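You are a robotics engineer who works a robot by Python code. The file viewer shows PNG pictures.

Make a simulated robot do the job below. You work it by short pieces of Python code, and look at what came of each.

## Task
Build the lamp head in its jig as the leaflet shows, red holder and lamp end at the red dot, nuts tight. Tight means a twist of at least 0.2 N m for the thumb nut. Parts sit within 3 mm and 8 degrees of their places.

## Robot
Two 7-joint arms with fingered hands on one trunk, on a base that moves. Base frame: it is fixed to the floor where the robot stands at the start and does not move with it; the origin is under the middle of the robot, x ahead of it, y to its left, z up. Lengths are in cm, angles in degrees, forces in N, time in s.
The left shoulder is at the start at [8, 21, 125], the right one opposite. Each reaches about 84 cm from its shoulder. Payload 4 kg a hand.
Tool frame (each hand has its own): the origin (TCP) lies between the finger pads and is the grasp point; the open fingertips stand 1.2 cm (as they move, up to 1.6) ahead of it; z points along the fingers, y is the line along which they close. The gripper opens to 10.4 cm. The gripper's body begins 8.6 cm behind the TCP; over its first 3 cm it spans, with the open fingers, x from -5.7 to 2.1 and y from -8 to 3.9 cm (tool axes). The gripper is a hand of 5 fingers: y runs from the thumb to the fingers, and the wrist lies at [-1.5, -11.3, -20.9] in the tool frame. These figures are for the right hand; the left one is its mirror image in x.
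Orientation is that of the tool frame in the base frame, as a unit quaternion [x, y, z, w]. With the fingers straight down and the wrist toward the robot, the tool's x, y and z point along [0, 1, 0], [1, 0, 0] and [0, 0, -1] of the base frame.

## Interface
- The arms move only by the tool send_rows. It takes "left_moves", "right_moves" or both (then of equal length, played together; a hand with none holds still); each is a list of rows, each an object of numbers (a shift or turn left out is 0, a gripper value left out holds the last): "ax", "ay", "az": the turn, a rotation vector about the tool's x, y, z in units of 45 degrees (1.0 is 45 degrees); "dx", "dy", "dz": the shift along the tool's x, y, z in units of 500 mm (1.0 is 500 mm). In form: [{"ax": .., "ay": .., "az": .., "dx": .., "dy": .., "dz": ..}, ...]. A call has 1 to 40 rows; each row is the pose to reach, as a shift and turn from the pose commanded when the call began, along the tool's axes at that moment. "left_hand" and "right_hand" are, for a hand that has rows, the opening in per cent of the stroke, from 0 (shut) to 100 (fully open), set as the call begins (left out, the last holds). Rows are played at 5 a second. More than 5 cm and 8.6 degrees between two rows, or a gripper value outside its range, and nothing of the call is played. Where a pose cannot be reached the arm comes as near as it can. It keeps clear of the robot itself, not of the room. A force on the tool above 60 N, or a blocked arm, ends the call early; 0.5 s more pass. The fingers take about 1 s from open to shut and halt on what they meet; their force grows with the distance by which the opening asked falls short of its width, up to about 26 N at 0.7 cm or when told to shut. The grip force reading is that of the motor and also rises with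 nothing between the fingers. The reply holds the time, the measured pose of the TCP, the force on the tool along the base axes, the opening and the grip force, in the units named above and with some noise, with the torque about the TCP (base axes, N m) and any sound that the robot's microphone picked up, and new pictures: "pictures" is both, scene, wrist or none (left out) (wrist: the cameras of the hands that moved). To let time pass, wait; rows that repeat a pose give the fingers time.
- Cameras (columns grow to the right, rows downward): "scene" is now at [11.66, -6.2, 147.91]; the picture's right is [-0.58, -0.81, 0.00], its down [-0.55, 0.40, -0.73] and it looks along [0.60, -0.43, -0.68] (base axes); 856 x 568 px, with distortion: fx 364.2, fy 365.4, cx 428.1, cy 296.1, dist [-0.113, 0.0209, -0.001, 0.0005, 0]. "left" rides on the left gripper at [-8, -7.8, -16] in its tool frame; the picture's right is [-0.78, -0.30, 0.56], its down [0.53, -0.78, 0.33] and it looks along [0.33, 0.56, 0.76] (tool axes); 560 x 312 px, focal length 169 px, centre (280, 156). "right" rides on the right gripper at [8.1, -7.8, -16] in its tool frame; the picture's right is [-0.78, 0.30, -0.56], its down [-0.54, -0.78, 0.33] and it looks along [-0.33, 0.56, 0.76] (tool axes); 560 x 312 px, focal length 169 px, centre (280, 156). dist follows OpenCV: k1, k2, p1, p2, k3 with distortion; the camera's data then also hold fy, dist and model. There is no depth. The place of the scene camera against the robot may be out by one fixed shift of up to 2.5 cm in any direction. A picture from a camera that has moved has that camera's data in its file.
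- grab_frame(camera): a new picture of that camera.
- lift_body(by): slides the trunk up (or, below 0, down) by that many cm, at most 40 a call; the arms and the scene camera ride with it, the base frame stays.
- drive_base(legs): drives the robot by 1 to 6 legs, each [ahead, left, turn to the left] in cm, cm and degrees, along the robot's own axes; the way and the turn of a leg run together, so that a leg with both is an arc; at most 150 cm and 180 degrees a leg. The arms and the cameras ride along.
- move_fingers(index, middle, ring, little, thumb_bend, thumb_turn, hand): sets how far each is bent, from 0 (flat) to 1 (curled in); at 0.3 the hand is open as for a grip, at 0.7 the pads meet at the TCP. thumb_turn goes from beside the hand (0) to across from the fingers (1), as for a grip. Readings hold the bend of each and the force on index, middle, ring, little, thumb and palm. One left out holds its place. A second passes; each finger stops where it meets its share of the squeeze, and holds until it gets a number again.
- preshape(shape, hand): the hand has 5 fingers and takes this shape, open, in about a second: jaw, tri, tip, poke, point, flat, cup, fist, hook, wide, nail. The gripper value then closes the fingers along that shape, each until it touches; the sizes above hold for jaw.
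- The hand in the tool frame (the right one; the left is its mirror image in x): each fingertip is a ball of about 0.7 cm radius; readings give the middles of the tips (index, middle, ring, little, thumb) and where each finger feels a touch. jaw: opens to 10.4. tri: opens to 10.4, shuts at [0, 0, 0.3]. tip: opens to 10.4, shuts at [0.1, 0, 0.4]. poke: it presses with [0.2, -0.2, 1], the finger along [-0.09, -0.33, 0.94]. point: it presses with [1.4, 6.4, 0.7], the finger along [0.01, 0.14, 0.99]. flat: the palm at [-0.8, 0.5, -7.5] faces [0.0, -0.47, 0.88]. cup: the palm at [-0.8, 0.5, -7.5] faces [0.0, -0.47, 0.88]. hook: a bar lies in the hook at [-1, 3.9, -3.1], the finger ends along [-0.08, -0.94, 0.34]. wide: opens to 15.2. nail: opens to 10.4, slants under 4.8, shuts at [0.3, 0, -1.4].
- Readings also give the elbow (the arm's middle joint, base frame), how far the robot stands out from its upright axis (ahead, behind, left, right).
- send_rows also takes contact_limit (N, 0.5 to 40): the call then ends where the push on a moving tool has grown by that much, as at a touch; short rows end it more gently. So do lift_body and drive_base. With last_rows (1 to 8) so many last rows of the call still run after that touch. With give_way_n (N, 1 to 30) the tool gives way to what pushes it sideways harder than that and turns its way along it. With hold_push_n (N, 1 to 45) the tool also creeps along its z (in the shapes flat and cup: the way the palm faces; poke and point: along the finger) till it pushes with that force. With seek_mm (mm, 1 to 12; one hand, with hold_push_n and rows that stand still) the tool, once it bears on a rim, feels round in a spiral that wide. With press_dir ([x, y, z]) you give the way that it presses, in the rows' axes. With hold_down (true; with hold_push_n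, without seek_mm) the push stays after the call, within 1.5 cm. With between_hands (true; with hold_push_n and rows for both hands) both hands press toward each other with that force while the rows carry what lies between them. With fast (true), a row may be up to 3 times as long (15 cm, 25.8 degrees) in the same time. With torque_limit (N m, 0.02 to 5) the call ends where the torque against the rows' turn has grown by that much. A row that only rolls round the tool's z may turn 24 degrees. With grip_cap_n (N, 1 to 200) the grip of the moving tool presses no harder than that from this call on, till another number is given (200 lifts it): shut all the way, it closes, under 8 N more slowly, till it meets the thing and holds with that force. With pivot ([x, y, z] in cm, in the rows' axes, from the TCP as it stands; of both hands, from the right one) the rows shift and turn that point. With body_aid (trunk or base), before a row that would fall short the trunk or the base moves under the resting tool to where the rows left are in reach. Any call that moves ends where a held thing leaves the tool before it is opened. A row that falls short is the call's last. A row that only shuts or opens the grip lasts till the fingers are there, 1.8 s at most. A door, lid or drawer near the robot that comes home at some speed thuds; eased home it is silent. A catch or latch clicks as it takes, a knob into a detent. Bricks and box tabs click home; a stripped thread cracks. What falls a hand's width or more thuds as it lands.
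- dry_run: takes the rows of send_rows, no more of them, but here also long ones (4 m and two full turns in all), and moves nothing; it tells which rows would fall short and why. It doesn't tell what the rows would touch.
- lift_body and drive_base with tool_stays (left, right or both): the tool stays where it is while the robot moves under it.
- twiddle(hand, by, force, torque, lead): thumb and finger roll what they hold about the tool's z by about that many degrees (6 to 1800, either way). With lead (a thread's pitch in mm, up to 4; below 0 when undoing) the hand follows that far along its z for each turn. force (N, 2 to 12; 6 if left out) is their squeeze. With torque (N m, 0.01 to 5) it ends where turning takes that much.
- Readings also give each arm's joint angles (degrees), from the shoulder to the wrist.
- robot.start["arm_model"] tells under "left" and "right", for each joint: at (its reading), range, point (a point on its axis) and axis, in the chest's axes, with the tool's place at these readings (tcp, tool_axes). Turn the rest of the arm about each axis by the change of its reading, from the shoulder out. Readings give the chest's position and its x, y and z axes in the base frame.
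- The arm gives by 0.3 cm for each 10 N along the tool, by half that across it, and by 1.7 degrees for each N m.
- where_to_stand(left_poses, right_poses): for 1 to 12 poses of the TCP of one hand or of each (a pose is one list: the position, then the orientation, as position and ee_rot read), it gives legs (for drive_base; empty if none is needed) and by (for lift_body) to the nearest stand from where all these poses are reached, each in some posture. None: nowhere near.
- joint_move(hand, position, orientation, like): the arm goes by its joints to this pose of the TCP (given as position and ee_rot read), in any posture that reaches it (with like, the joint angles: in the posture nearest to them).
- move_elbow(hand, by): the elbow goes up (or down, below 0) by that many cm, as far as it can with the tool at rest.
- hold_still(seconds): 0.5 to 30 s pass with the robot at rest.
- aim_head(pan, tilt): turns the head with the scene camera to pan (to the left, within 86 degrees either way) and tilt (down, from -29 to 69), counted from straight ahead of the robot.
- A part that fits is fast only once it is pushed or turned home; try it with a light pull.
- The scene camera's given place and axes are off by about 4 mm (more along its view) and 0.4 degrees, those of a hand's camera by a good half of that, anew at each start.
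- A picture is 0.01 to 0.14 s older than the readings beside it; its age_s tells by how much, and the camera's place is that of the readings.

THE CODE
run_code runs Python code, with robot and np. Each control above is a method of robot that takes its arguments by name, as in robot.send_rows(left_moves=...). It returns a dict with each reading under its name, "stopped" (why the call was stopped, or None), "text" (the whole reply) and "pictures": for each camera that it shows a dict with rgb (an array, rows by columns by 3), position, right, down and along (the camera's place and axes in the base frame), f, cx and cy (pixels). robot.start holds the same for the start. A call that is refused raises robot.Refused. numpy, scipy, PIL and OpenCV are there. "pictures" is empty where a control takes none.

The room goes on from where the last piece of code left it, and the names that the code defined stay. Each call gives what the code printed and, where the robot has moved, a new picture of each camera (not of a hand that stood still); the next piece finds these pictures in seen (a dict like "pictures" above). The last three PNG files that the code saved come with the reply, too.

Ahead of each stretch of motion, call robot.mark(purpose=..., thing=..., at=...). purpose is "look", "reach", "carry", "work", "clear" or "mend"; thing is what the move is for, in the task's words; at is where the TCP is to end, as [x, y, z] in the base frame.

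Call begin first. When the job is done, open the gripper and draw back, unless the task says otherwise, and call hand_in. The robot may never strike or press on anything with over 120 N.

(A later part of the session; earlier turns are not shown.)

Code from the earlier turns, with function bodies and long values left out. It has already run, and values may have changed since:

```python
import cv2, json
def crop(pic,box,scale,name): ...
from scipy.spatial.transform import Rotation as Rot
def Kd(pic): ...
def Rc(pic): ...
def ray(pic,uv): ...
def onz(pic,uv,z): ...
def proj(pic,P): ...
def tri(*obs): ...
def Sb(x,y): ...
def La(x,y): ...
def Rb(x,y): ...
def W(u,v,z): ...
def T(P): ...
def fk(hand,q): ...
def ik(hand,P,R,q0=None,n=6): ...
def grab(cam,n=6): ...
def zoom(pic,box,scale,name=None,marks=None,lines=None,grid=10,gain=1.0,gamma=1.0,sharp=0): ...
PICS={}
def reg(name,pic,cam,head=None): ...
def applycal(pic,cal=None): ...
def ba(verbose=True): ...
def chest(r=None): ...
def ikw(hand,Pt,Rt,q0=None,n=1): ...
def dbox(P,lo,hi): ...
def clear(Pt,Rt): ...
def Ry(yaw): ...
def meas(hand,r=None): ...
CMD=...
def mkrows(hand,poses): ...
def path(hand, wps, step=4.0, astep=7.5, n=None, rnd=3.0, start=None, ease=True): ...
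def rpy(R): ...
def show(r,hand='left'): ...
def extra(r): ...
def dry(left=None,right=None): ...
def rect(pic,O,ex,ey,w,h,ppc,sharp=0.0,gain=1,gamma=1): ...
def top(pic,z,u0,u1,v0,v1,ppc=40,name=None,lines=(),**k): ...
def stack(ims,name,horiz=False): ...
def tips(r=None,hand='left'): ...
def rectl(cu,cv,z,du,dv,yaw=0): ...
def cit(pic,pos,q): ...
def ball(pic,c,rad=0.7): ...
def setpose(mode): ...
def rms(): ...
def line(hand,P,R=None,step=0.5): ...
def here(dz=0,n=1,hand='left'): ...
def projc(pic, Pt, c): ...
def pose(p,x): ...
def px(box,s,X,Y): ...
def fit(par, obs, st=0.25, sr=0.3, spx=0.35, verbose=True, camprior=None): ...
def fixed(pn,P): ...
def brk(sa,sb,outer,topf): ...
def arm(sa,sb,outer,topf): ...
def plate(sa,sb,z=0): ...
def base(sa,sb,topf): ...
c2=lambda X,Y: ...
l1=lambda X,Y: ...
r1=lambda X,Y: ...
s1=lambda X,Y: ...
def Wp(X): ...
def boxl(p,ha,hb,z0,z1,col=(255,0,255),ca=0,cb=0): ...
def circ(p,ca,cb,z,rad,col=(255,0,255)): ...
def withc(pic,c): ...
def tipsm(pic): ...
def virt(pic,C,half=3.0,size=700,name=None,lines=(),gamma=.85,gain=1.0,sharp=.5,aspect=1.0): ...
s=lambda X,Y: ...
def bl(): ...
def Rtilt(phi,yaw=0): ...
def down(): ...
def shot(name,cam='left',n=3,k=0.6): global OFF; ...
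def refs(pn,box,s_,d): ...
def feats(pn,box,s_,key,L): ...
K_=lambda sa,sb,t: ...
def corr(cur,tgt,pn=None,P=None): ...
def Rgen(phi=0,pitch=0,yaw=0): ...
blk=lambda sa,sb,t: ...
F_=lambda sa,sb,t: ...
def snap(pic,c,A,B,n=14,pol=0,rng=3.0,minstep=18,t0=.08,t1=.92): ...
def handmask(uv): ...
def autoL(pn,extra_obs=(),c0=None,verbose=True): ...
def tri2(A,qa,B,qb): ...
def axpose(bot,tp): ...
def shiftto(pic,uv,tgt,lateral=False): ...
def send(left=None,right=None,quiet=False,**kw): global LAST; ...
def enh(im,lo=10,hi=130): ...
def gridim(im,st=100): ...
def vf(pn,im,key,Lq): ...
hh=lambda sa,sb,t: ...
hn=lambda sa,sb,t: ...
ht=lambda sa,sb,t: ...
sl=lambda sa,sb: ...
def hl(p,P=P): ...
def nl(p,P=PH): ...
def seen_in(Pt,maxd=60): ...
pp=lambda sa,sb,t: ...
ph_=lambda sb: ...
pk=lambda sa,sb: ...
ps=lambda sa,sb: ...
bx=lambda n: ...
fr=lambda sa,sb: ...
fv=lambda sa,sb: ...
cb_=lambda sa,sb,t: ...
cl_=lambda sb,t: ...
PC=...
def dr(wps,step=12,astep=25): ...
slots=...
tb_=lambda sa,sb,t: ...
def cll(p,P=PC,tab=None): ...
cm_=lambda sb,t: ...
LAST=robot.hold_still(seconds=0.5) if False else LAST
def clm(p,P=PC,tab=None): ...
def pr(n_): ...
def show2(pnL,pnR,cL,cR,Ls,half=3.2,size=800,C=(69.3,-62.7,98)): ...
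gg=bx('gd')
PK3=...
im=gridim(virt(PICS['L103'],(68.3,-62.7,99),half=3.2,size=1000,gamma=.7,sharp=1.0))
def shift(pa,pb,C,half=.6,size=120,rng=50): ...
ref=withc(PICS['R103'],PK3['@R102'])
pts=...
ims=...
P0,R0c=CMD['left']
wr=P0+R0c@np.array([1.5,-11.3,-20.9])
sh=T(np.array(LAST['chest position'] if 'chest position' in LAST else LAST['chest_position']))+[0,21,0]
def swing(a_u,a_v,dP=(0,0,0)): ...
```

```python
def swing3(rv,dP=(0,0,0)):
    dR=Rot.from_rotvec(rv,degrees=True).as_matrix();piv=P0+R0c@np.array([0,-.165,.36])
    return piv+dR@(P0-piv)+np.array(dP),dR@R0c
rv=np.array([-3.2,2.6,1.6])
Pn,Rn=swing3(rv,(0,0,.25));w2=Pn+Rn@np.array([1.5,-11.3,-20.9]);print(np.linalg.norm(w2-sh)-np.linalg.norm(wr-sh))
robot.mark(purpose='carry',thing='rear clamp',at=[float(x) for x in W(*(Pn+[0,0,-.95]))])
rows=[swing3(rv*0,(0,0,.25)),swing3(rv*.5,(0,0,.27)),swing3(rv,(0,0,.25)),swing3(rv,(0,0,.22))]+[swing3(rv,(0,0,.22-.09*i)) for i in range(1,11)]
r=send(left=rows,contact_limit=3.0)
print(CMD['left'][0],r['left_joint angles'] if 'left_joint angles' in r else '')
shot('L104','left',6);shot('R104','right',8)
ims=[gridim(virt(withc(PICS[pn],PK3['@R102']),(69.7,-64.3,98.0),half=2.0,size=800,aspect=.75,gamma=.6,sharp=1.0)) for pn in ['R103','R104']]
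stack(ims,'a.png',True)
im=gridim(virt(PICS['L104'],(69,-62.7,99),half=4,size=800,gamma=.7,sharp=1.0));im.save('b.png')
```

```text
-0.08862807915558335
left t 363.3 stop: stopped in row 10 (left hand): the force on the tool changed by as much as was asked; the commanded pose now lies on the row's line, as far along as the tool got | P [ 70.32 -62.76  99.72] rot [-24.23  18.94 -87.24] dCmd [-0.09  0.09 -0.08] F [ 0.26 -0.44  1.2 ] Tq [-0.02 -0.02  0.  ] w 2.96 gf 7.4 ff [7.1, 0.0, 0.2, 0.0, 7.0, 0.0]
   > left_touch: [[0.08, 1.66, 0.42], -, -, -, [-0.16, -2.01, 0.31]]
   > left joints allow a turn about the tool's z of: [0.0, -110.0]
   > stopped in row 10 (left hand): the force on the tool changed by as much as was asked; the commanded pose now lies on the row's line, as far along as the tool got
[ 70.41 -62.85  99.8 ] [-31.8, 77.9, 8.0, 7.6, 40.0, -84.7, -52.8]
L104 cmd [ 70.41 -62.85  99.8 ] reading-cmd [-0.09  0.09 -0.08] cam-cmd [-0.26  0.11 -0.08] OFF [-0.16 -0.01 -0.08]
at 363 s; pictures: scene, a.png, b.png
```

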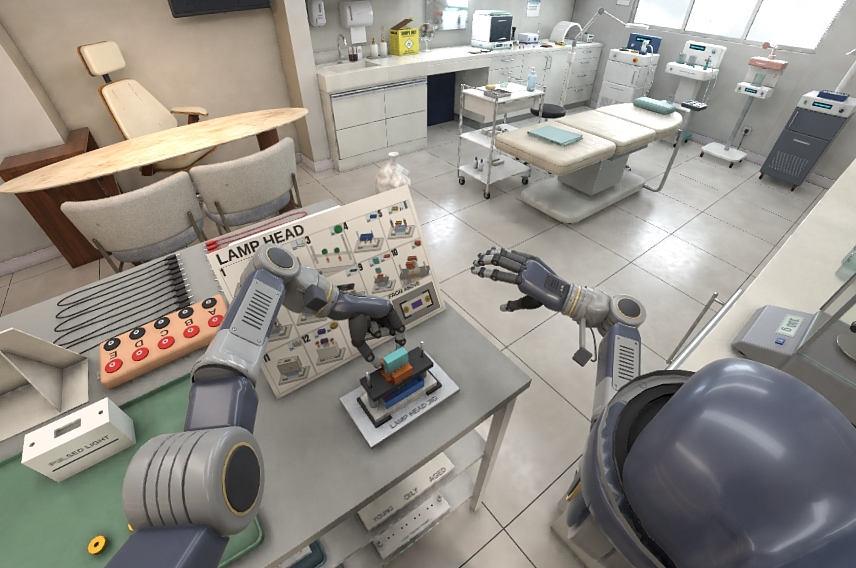

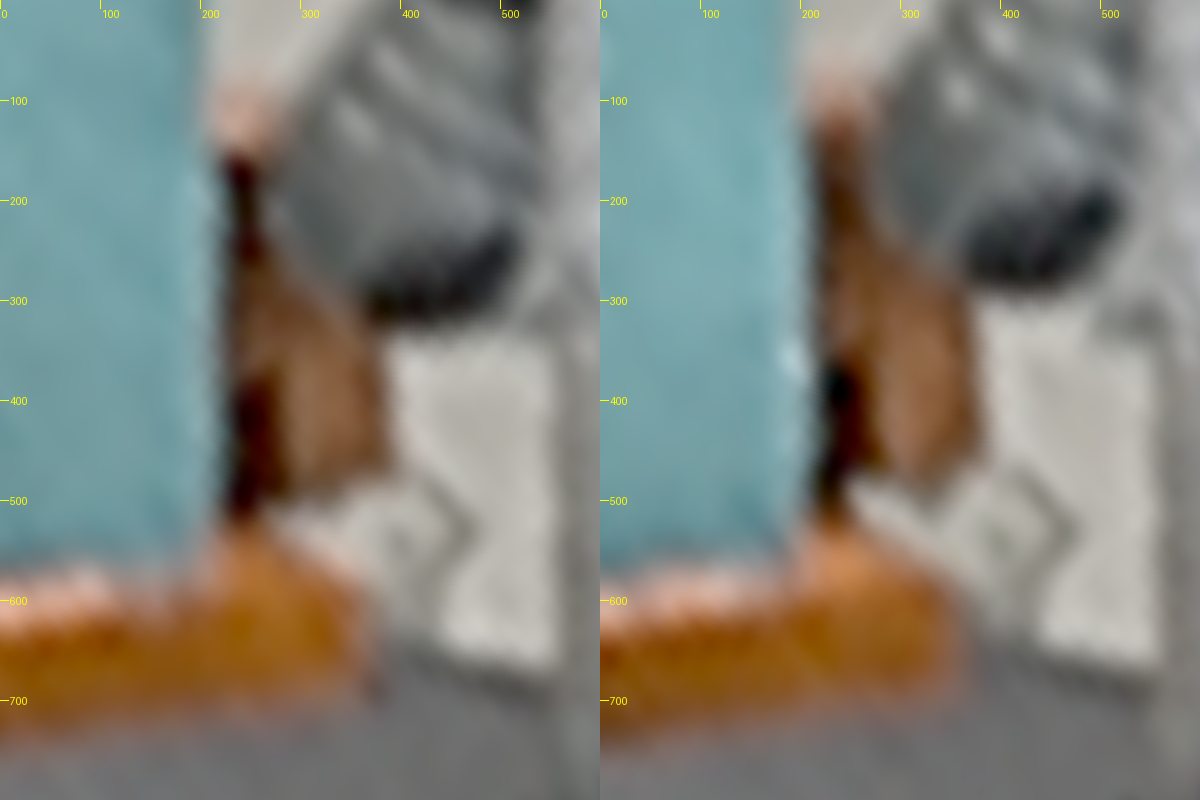

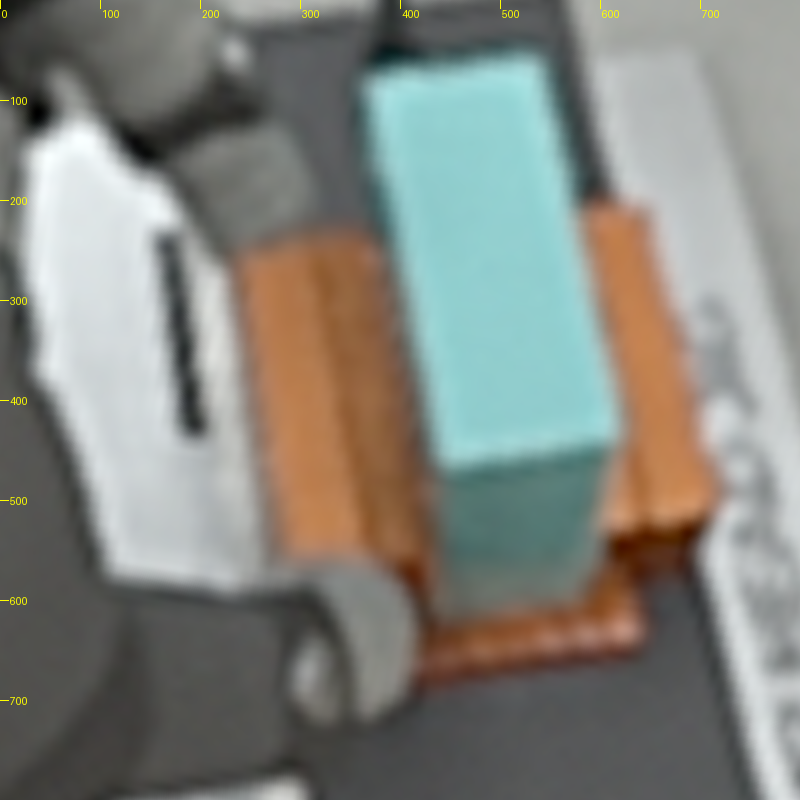

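```python
robot.mark(purpose='mend',thing='rear clamp',at=[float(x) for x in W(*CMD['left'][0])])
r=send(left=here(0,3),left_hand=44)
shot('L105','left',8);shot('R105','right',12)
ims=[gridim(virt(withc(PICS[pn],PK3['@R102']),(69.7,-64.3,98.0),half=2.0,size=800,aspect=.75,gamma=.6,sharp=1.0)) for pn in ['R104','R105']]
stack(ims,'a.png',True);iR=ims[1]
iL=gridim(virt(PICS['L105'],(69,-62.7,99),half=4,size=800,gamma=.7,sharp=1.0));iL.save('b.png')
```

```text
left t 365.7 stop: None | P [ 70.19 -62.76  99.71] rot [-24.31  18.84 -87.13] dCmd [-0.22  0.08 -0.09] F [-0.12 -0.26  0.4 ] Tq [ 0.03  0.   -0.03] w 4.59 gf 0.0 ff [0.0, 0.0, 0.0, 0.1, 0.0, 0.0]
   > left_mean force: [0.11, -0.21, 0.19]
   > right_mean force: [-0.02, -0.07, 0.07]
   > left joints allow a turn about the tool's z of: [0.0, -110.0]
L105 cmd [ 70.41 -62.85  99.8 ] reading-cmd [-0.22  0.08 -0.09] cam-cmd [-0.36  0.07 -0.1 ] OFF [-0.24  0.04 -0.09]
at 366 s; pictures: scene, left, a.png, b.png
```

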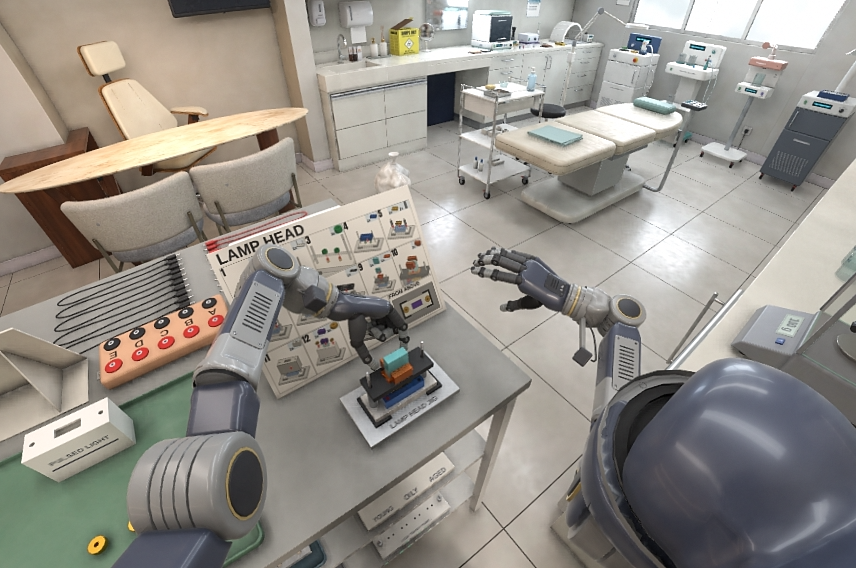

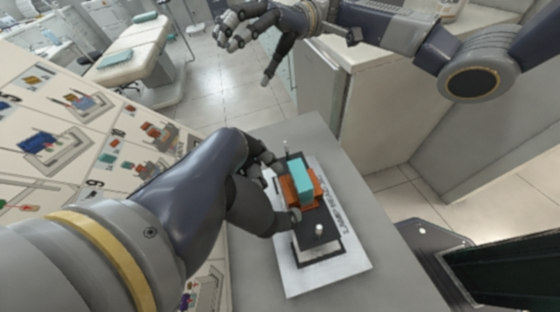

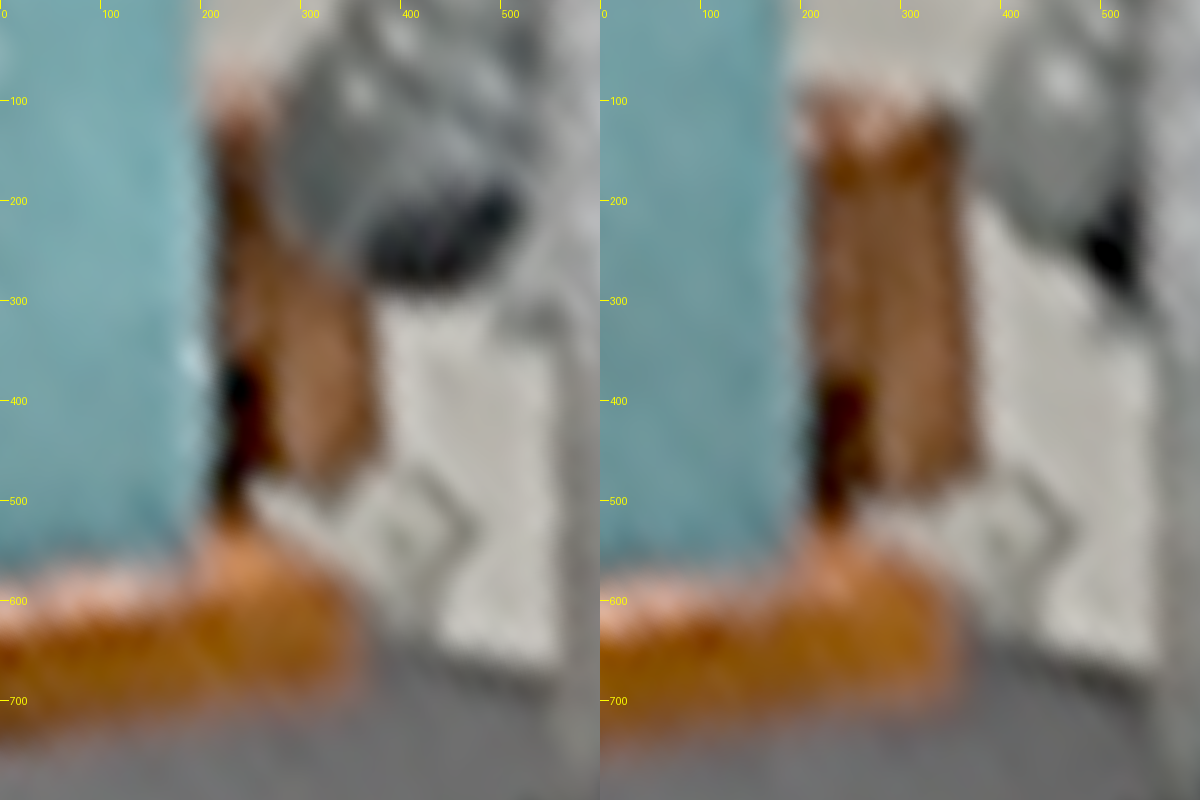

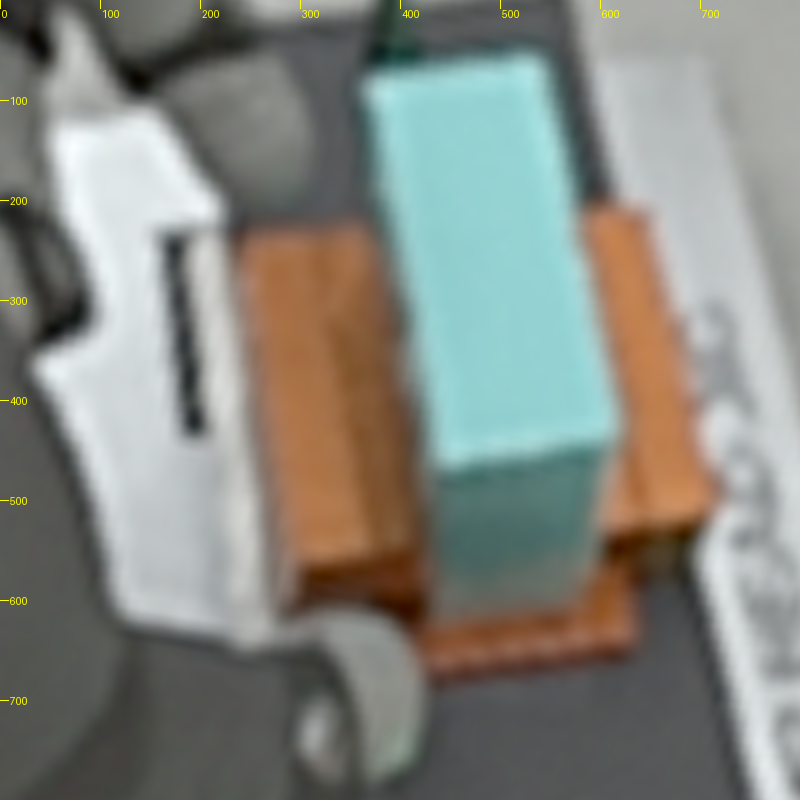

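```python
imL=gridim(virt(PICS['L105'],(68.5,-62.7,97.8),half=7,size=1100,gamma=.8));imR=gridim(virt(PICS['R105'],(68.2,-63.2,98.2),half=4.4,size=1100,gamma=.8))
imL.save('a.png');imR.save('b.png')
```

```text
at 366 s; pictures: a.png, b.png
```

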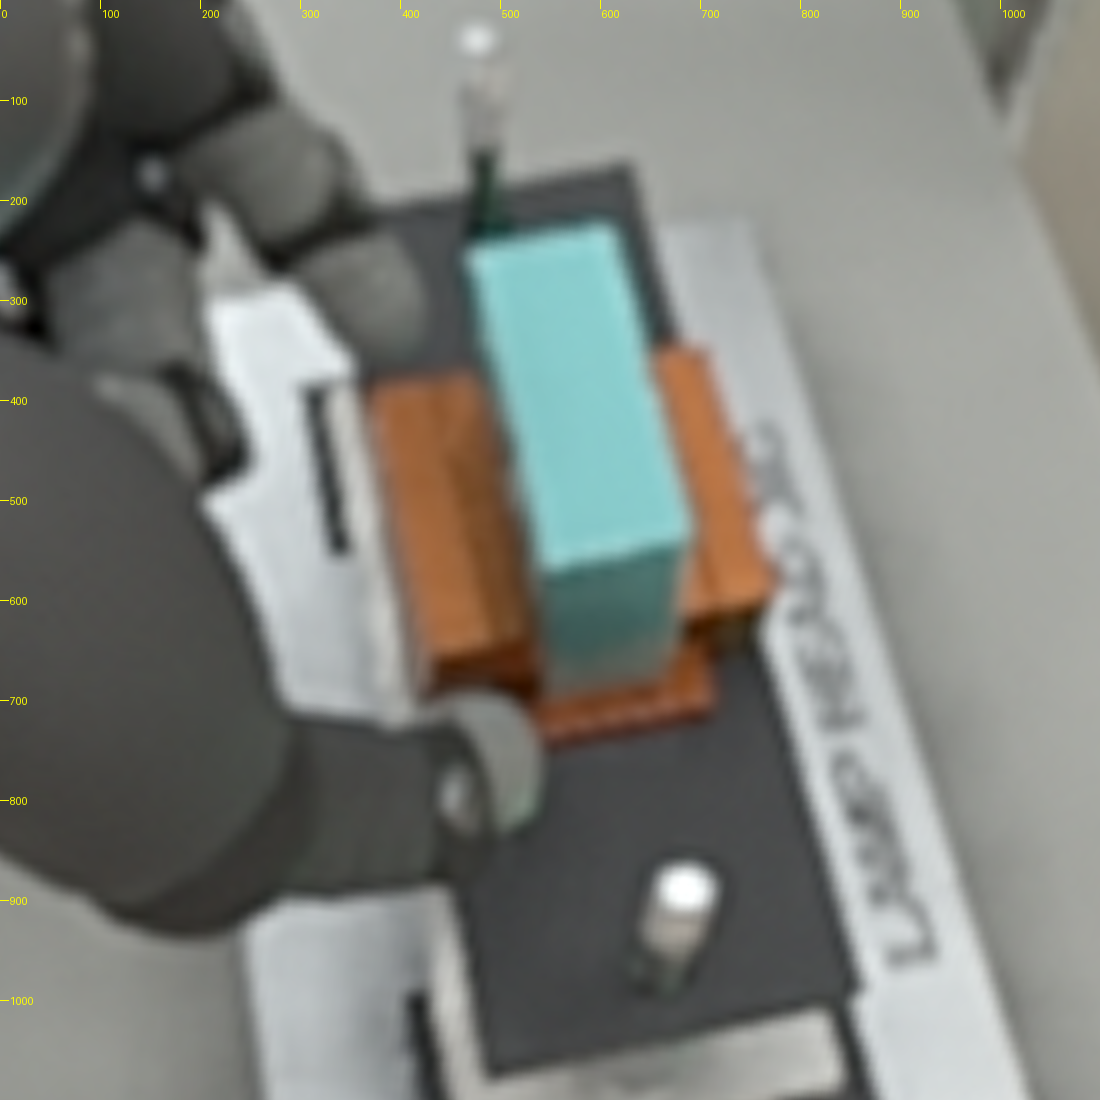

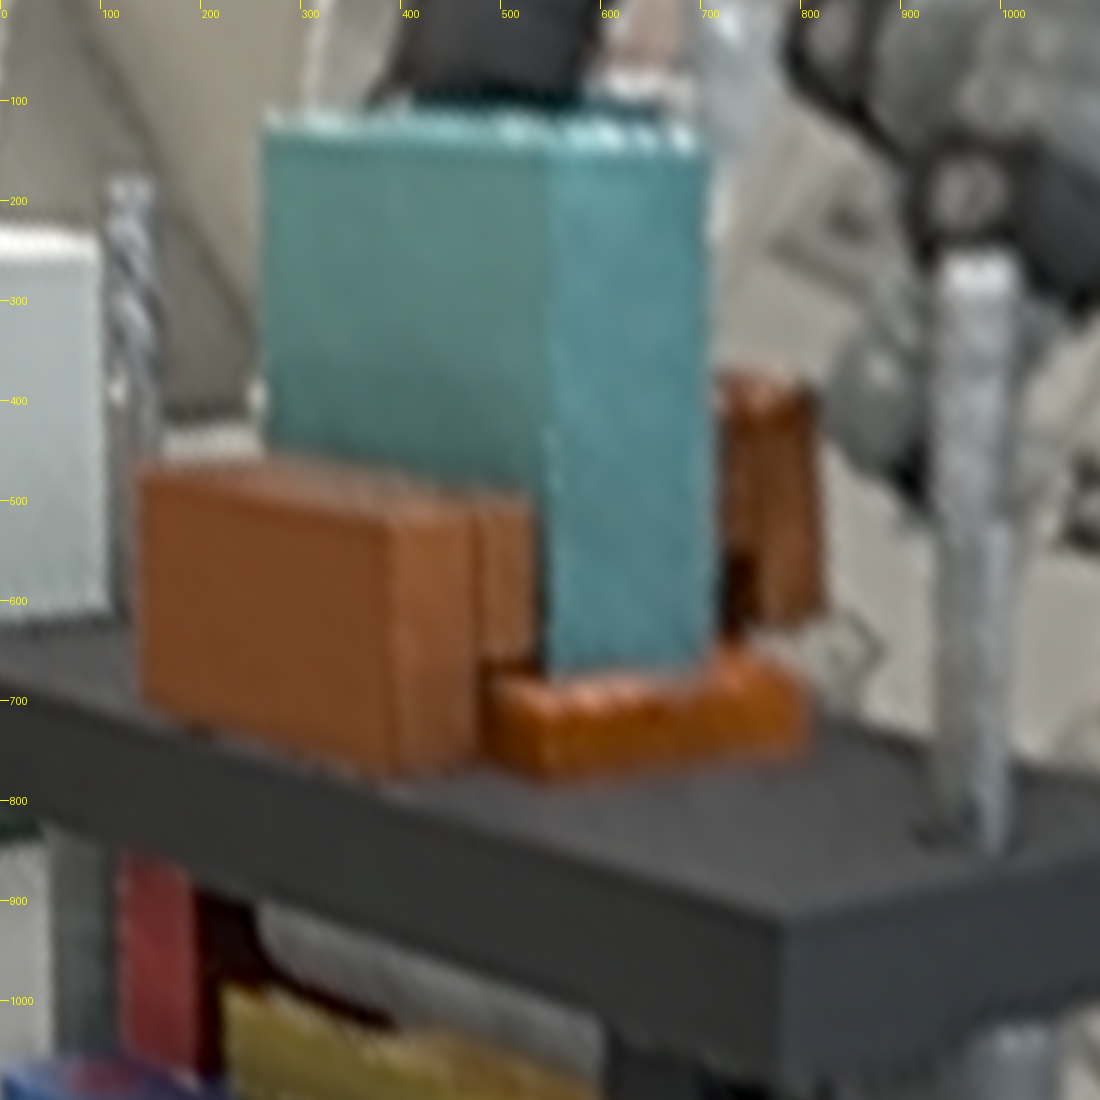

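```python
o=[]
o+=vf('L105',imL,'G',[(gg(1,-1,1),(469,245)),(gg(-1,-1,1),(610,224)),(gg(-1,1,1),(690,533)),(gg(1,1,1),(542,568))])
o+=vf('L105',imL,'PL',[(pp(-1,-1,1),(634,158)),(pp(1,1,1),(488,1080)),(pp(-1,1,1),(862,997)),((pp(-1,-1,1),pp(-1,1,1)),[(665,290),(803,800)]),((pp(1,-1,1),pp(-1,-1,1)),[(400,203),(560,173)]),((pp(1,1,1),pp(1,-1,1)),[(455,900),(353,360)])])
o+=vf('L105',imL,'CF',[(cb_(-1,-1,1),(708,345)),(cb_(-1,1,1),(778,595)),((cb_(-1,1,1),cb_(1,1,1)),[(700,613)])])
o+=vf('L105',imL,'C',[(cb_(1,-1,1),(372,383)),(cb_(1,1,1),(432,660)),((cb_(1,-1,1),cm_(-1,1)),[(465,374)]),((cb_(1,1,1),cm_(1,1)),[(515,640)]),((cb_(1,-1,1),cb_(1,1,1)),[(402,520)])])
o+=vf('R105',imR,'G',[((gg(-1,-1,1),gg(-1,-1,0)),[(551,170),(548,650)]),((gg(1,-1,1),gg(1,-1,0)),[(706,170),(712,650)]),((gg(-1,1,1),gg(-1,1,0)),[(263,160),(265,430)]),(gg(-1,-1,1),(551,150))])
o+=vf('R105',imR,'CF',[(cb_(-1,1,1),(137,472)),(cb_(-1,-1,1),(390,515)),(cb_(-1,-1,0),(395,778)),((cb_(1,-1,0),cb_(1,-1,1)),[(477,540),(478,720)])])
o+=vf('R105',imR,'PL',[(pp(-1,-1,1),(785,922)),((pp(-1,-1,1),pp(-1,1,1)),[(100,705),(600,862)]),((pp(-1,-1,1),pp(1,-1,1)),[(1050,862)]),((pp(1,-1,1),pp(1,1,1)),[(860,720),(1060,768)])])
o+=vf('R105',iR,'C',[(cb_(1,-1,0),(389,482)),(cb_(1,-1,1),(361,108)),((cb_(1,-1,0),cb_(1,-1,1)),[(375,260),(384,400)]),((cb_(-1,-1,0),cb_(-1,-1,1)),[(270,430)]),((cb_(1,-1,0),cb_(-1,-1,0)),[(290,500)])])
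ffF=bx('fd')
o+=vf('R105',imR,'F',[((ffF(-1,-1,0),ffF(-1,-1,1)),[(550,750)]),((ffF(1,-1,0),ffF(1,-1,1)),[(806,720)]),((ffF(1,-1,1),ffF(1,1,1)),[(790,672)])])
o+=vf('L105',imL,'F',[((ffF(-1,1,0),ffF(-1,-1,1)),[(714,690)])]) if False else []
for rollsd in (0.3,4):
    par={'pa':(2.36,.02),'pb':(6.25,.02),'ph':(1.04,.02),'cd':([.39,1.76,1.92],.015),'ld':([.54,.77],.01),'gd':([.8,1.95,4.37],.015),'fd':([1.32,2.43,.85],.01),
     'F':([68.05,-62.68,96.45,0,0,.5],[.12,.1,.05,.3,.3,1]),'G':([68.05,-62.66,97.1,0,0,.5],[.15,.1,.05,.7,1.5,1.5]),'PL':([68.05,-62.65,95.69,0,0,.5],[.12,.05,.03,.2,.2,.7]),'CF':([66.28,-62.7,96.78,0,0,.3],[.15,.1,.05,.5,1,1]),'C':([70,-62.67,97.4,0,-4,0],[.3,.3,.3,rollsd,6,3])}
    PK4=fit(par,o,verbose=rollsd>1,camprior={'L105':(np.array([-.1,0,0,.15,.03,-.1]),np.array([.25]*3+[.25]*3)),'R105':(PK3['@R102'],np.array([.1]*3+[.1]*3))})
    Cc=PK4['C'];print('C',Cc,'tab ends',pose(Cc,[0,1,-.76]),pose(Cc,[0,-1,-.76]),'slot',pose(PK4['PL'],[1.85,0,1.04]),'front slot',pose(PK4['PL'],[-1.85,0,1.04]),'lip',pose(Cc,[-.93,0,1.92]),'guide face',pose(PK4['G'],[.8,0,2.3]))
Ls=clm(Cc,PC,[.19,1,.76])+cll(PK4['CF'])+boxl(PK4['G'],.8,1.95,0,4.37,(0,0,255))+boxl(PK4['PL'],2.36,6.25,0,1.04,(0,255,0))+slots(PK4['PL'])+boxl(PK4['F'],1.32,2.43,0.26,.85,(255,255,0))
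iL2,iR2=show2('L105','R105',PK4['@L105'],PK4['@R105'],Ls,half=3.6,C=(68.5,-62.9,98.3))
```

```text
C [ 69.94 -62.49  97.51  -0.09  -6.17   1.77] tab ends [ 69.99 -61.49  96.75] [ 70.05 -63.49  96.75] slot [ 69.92 -62.66  96.72] front slot [ 66.22 -62.67  96.72] lip [ 68.8  -62.52  99.32] guide face [ 68.8  -62.66  99.4 ]
pa 2.31 +- 0.02
pb 6.26 +- 0.02
ph 1.04 +- 0.02
cd [0.39 1.77 1.92] +- [0.01 0.01 0.01]
ld [0.54 0.77] +- [0.01 0.01]
gd [0.79 1.95 4.37] +- [0.01 0.01 0.01]
fd [1.32 2.43 0.85] +- [0.01 0.01 0.01]
F [ 68.07 -62.68  96.44   0.01   0.01   1.12] +- [0.08 0.08 0.04 0.3  0.3  0.85]
G [ 68.01 -62.66  97.09  -0.2   -0.25  -0.15] +- [0.07 0.06 0.04 0.53 0.58 0.4 ]
PL [ 68.07 -62.66  95.68   0.08  -0.11   0.21] +- [0.06 0.04 0.03 0.17 0.19 0.23]
CF [ 66.27 -62.66  96.81  -0.34  -0.24   0.33] +- [0.06 0.05 0.03 0.42 0.73 0.5 ]
C [ 69.87 -62.6   97.44  -2.81  -4.16   1.63] +- [0.09 0.08 0.05 1.73 1.83 0.81]
@L105 [-0.18  0.14 -0.01  0.29 -0.07 -0.07] +- [0.1  0.09 0.09 0.22 0.23 0.2 ]
@R105 [-0.04 -0.01 -0.04 -0.28 -0.37 -0.13] +- [0.07 0.08 0.05 0.09 0.09 0.09]
res [('L105', 0.4), ('L105', 0.2), ('L105', 0.2), ('L105', 0.4), ('L105', 0.4), ('L105', 0.3), ('L105', 0.2), ('L105', 0.5), ('L105', 0.2), ('L105', 0.3), ('L105', 0.1), ('L105', 0.1), ('L105', 0.2), ('L105', 0.2), ('L105', 0.2), ('L105', 0.3), ('L105', 0.1), ('L105', 0.1), ('R105', 0.1), ('R105', 0.5), ('R105', 0.1), ('R105', 0.2), ('R105', 0.1), ('R105', 0.3), ('R105', 0.1), ('R105', 0.0), ('R105', 0.4), ('R105', 0.2), ('R105', 0.0), ('R105', 0.3), ('R105', 0.1), ('R105', 0.1), ('R105', 0.1), ('R105', 0.0), ('R105', 0.2), ('R105', 0.2), ('R105', 0.2), ('R105', 0.0)]
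C [ 69.87 -62.6   97.44  -2.81  -4.16   1.63] tab ends [ 69.9  -61.64  96.64] [ 69.95 -63.63  96.74] slot [ 69.92 -62.66  96.72] front slot [ 66.22 -62.67  96.72] lip [ 68.8  -62.54  99.29] guide face [ 68.8  -62.66  99.4 ]
at 366 s; pictures: a.png, b.png
```

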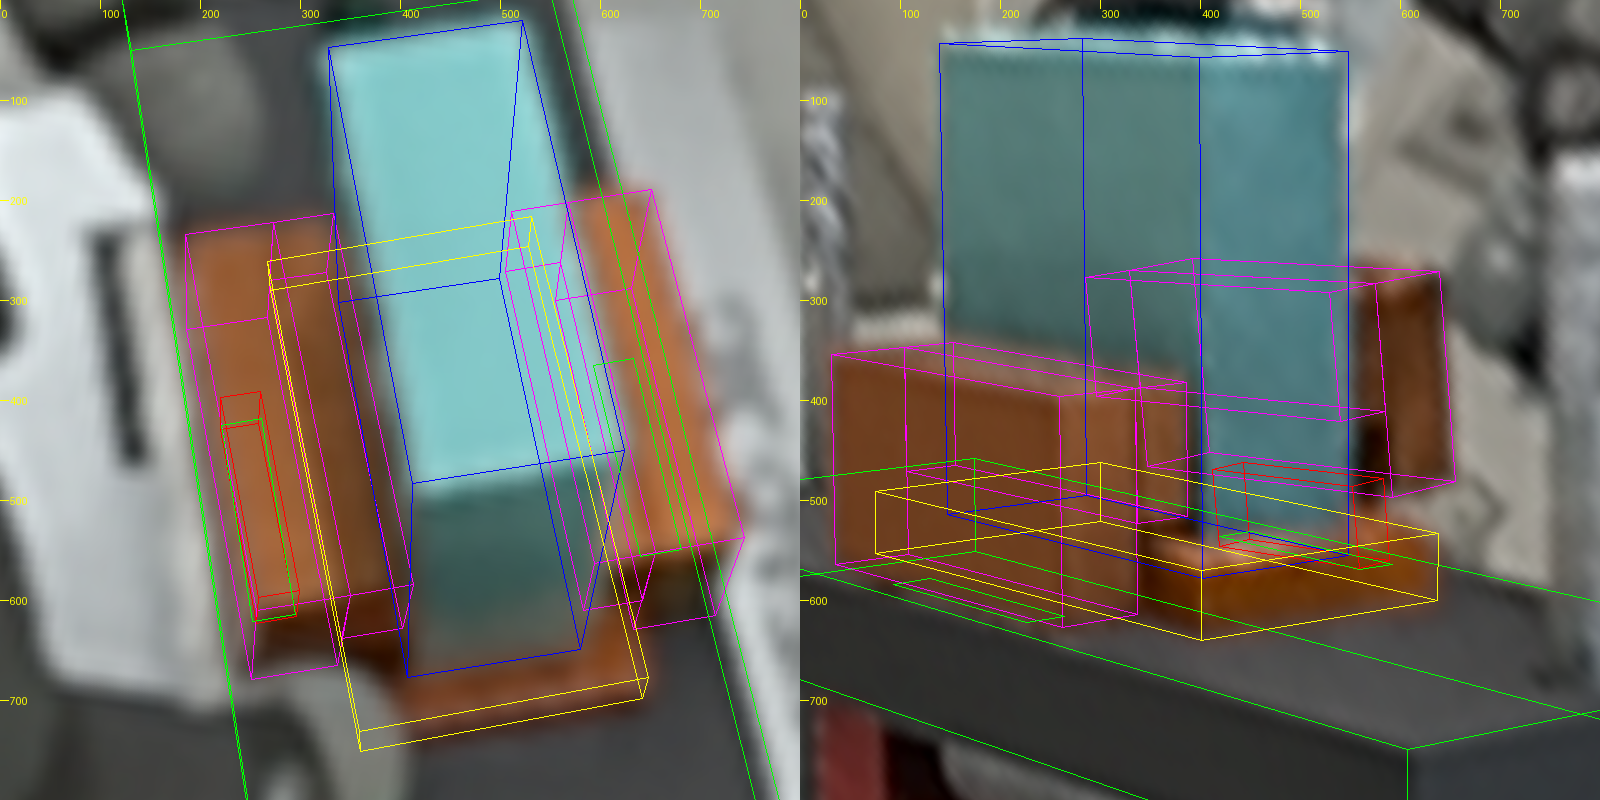

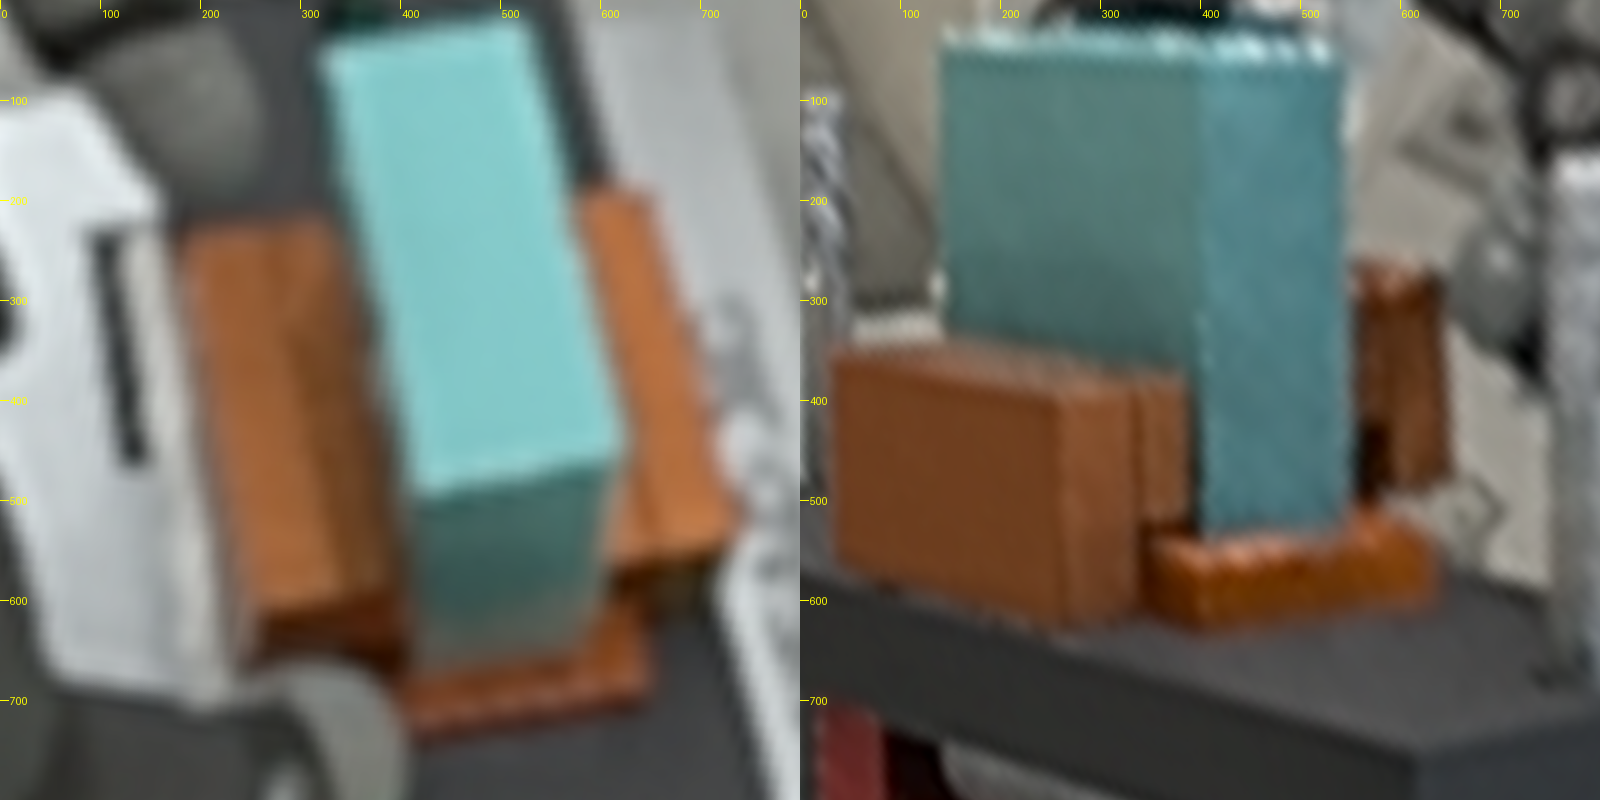

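```python
print([(j['range']) for j in robot.start['arm_model']['left']['joints']] if 'joints' in robot.start['arm_model']['left'] else robot.start['arm_model']['left'])
PIN=np.array([0,-.165,.36])
def tcp_for(pinch,R): return np.array(pinch)-R@PIN
OFFP=np.array([-0.28,0.2,-0.06])
for phi in (-10,-15,-20):
    Rn=Rot.from_euler('z',1.4,degrees=True).as_matrix()@Rtilt(phi,-90)
    Pn=tcp_for(np.array([69.8,-62.52,98.78])-OFFP,Rn)
    w2=Pn+Rn@np.array([1.5,-11.3,-20.9])
    print(phi,Pn,round(np.linalg.norm(w2-sh)-66.6,2),robot.dry_run(left_moves=mkrows('left',line('left',Pn,Rn)))['text'][:300])
```

```text
{'at': [0.61, 98.04, -62.76, 83.64, 56.05, -109.82, 69.91], 'range': [[-107.0, 107.0], [-66.0, 124.0], [-147.0, 147.0], [2.0, 147.0], [-164.0, 164.0], [-115.0, 115.0], [-172.0, 172.0]], 'point': [[7.7, 21.21, 6.99], [7.72, 21.2, -0.01], [16.63, 21.3, 1.27], [37.52, 23.3, 3.35], [36.06, 14.61, 7.65], [37.17, -3.39, 17.19], [41.4, -3.39, 11.61]], 'axis': [[-0.0023, 0.0016, 1.0], [0.0106, -0.9999, 0.0016], [-0.9898, -0.0108, -0.1421], [0.1312, -0.4578, -0.8793], [-0.0543, 0.8823, -0.4675], [-0.7478, -0.3462, -0.5665], [-0.6041, 0.0007, 0.7969]], 'slides': [False, False, False, False, False, False, False], 'tcp': [48.58, -4.91, -3.7], 'tool_axes': [[-0.0018, 1.0, -0.0023], [1.0, 0.0018, 0.0028], [0.0028, -0.0023, -1.0]]}
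-10 [ 70.15 -62.88  99.19] -5.01 every row is in reach
left fingertips at the last pose, as now bent (base frame): [[43.7, -85.5, 98.7], [46.4, -82.8, 103.7], [48.2, -83.1, 104.1], [49.3, -83.3, 104.6], [45.6, -79.7, 98.8]]
-15 [ 70.18 -62.88  99.19] -3.47 every row is in reach
left fingertips at the last pose, as now bent (base frame): [[43.7, -85.5, 98.7], [46.8, -82.9, 103.5], [48.6, -83.2, 103.7], [49.8, -83.5, 104.1], [45.6, -79.7, 98.8]]
-20 [ 70.21 -62.88  99.18] -1.93 every row is in reach
left fingertips at the last pose, as now bent (base frame): [[43.7, -85.5, 98.7], [47.2, -83.0, 103.3], [49.0, -83.3, 103.4], [50.2, -83.6, 103.7], [45.6, -79.7, 98.8]]
at 366 s; pictures: scene
```

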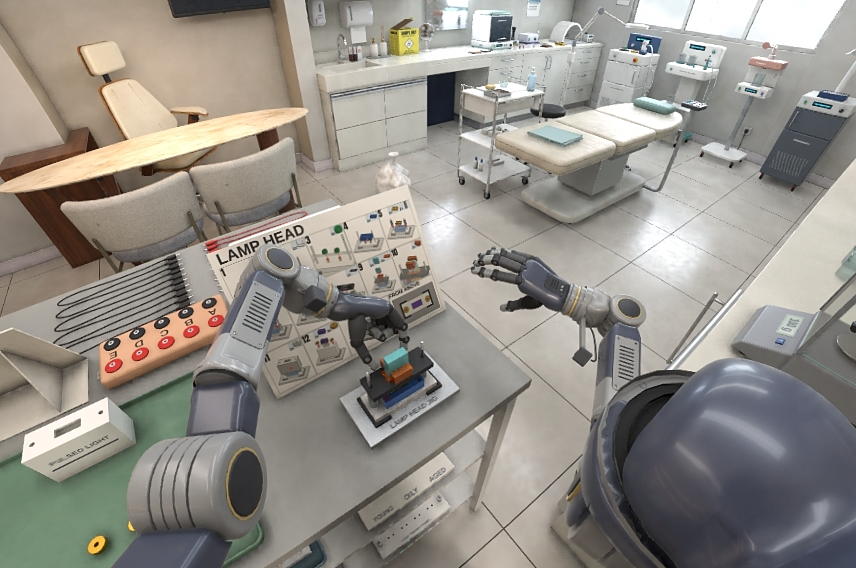

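```python
Rn=Rot.from_euler('z',1.4,degrees=True).as_matrix()@Rtilt(-15,-90)
Pn=tcp_for(np.array([69.8,-62.52,98.78])-OFFP,Rn)
robot.mark(purpose='mend',thing='rear clamp',at=[float(x) for x in W(*Pn)])
r=send(left=path('left',[(Pn,Rn)],step=.3,astep=2.5))
shot('L106','left',6);shot('R106','right',8)
print(tipsm(PICS['L106'])[[0,4]])
imR=gridim(virt(withc(PICS['R106'],PK4['@R105']),(68.5,-62.9,98.3),half=3.6,size=800,gamma=.8))
p_=PICS['L106'];tp=tipsm(p_)
imL=gridim(virt(p_,(69,-62.7,98.5),half=4,size=800,gamma=.8,lines=[ball(p_,W(*tp[0])),ball(p_,W(*tp[4]))]+clm(PK4['C'])+boxl(PK4['G'],.8,1.95,0,4.37,(0,0,255))))
stack([imL,imR],'a.png',True)
```

```text
left t 368.2 stop: None | P [ 69.91 -62.76  99.09] rot [-11.94  11.52 -87.86] dCmd [-0.27  0.12 -0.1 ] F [ 0.22  0.29 -0.5 ] Tq [-0.01 -0.01  0.02] w 4.59 gf 0.0 ff [0.0, 0.0, 0.1, 0.1, 0.0, 0.0]
   > left joints allow a turn about the tool's z of: [20.0, -120.0]
L106 cmd [ 70.18 -62.88  99.19] reading-cmd [-0.27  0.12 -0.1 ] cam-cmd [-0.3   0.05  0.05] OFF [-0.27  0.07 -0.05]
[[ 69.9  -65.85  98.73]
 [ 69.72 -59.75  98.91]]
at 368 s; pictures: scene, left, a.png
```

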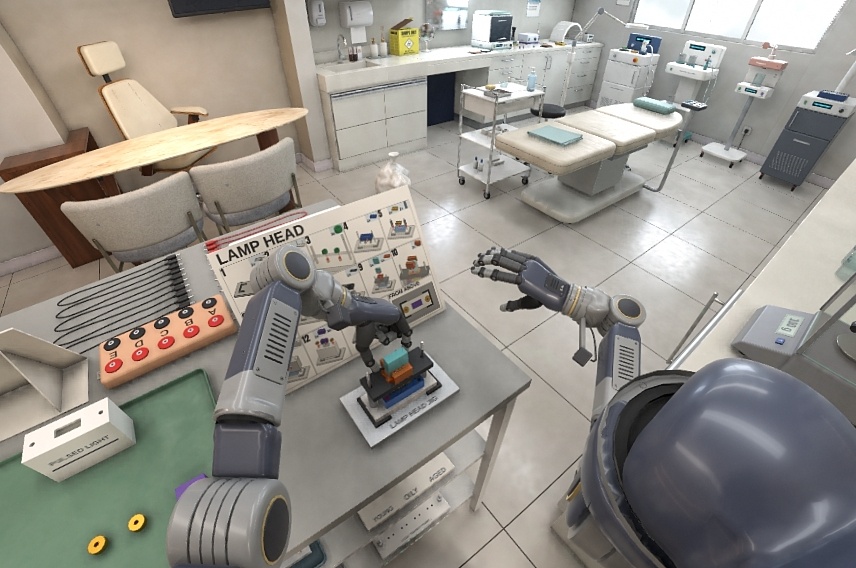

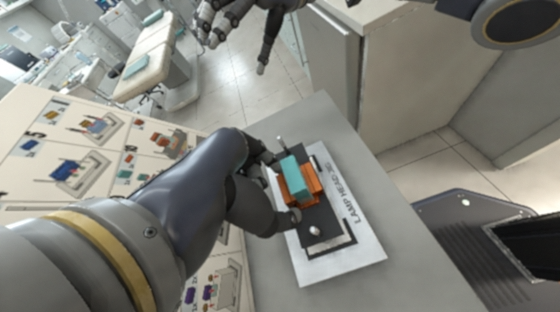

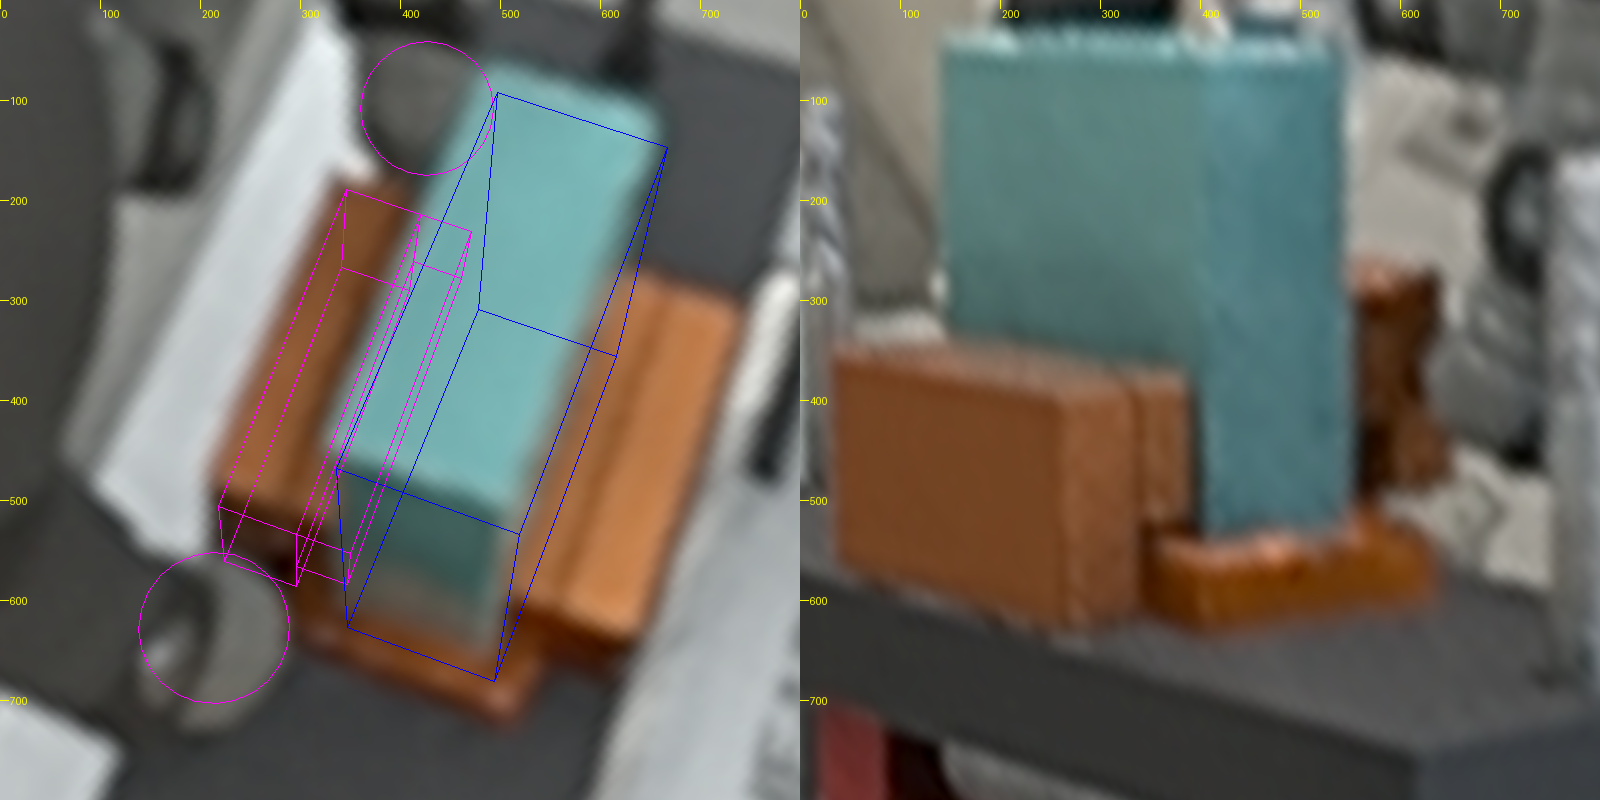

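```python
r=send(left=here(0,4),left_hand=0,grip_cap_n=8)
shot('L107','left',8);shot('R107','right',10)
print(tipsm(PICS['L107'])[[0,4]])
ims=[gridim(virt(withc(PICS[pn],PK4['@R105']),(69.7,-64.3,98.0),half=2.0,size=800,aspect=.75,gamma=.6,sharp=1.0)) for pn in ['R106','R107']]
stack(ims,'a.png',True)
ims=[gridim(virt(PICS[pn],(69,-62.7,98.5),half=4,size=800,gamma=.8)) for pn in ['L106','L107']]
stack(ims,'b.png',True)
```

```text
left t 370.0 stop: None | P [ 69.9  -62.76  99.09] rot [-11.94  11.52 -87.86] dCmd [-0.28  0.12 -0.1 ] F [-0.18  0.79 -1.  ] Tq [-0.02 -0.02  0.  ] w 3.05 gf 8.2 ff [7.2, 0.1, 0.0, 0.0, 7.0, 0.0]
   > left_mean force: [-0.1, 0.04, 0.05]
   > left_touch: [[-0.01, 1.77, 0.4], -, -, -, [0.01, -1.85, 0.27]]
   > right_mean force: [-0.07, 0.08, 0.04]
   > left joints allow a turn about the tool's z of: [20.0, -120.0]
L107 cmd [ 70.18 -62.88  99.19] reading-cmd [-0.28  0.12 -0.1 ] cam-cmd [-0.31  0.04  0.06] OFF [-0.28  0.08 -0.03]
[[ 69.86 -65.11  98.73]
 [ 69.73 -60.46  98.91]]
at 370 s; pictures: scene, left, a.png, b.png
```

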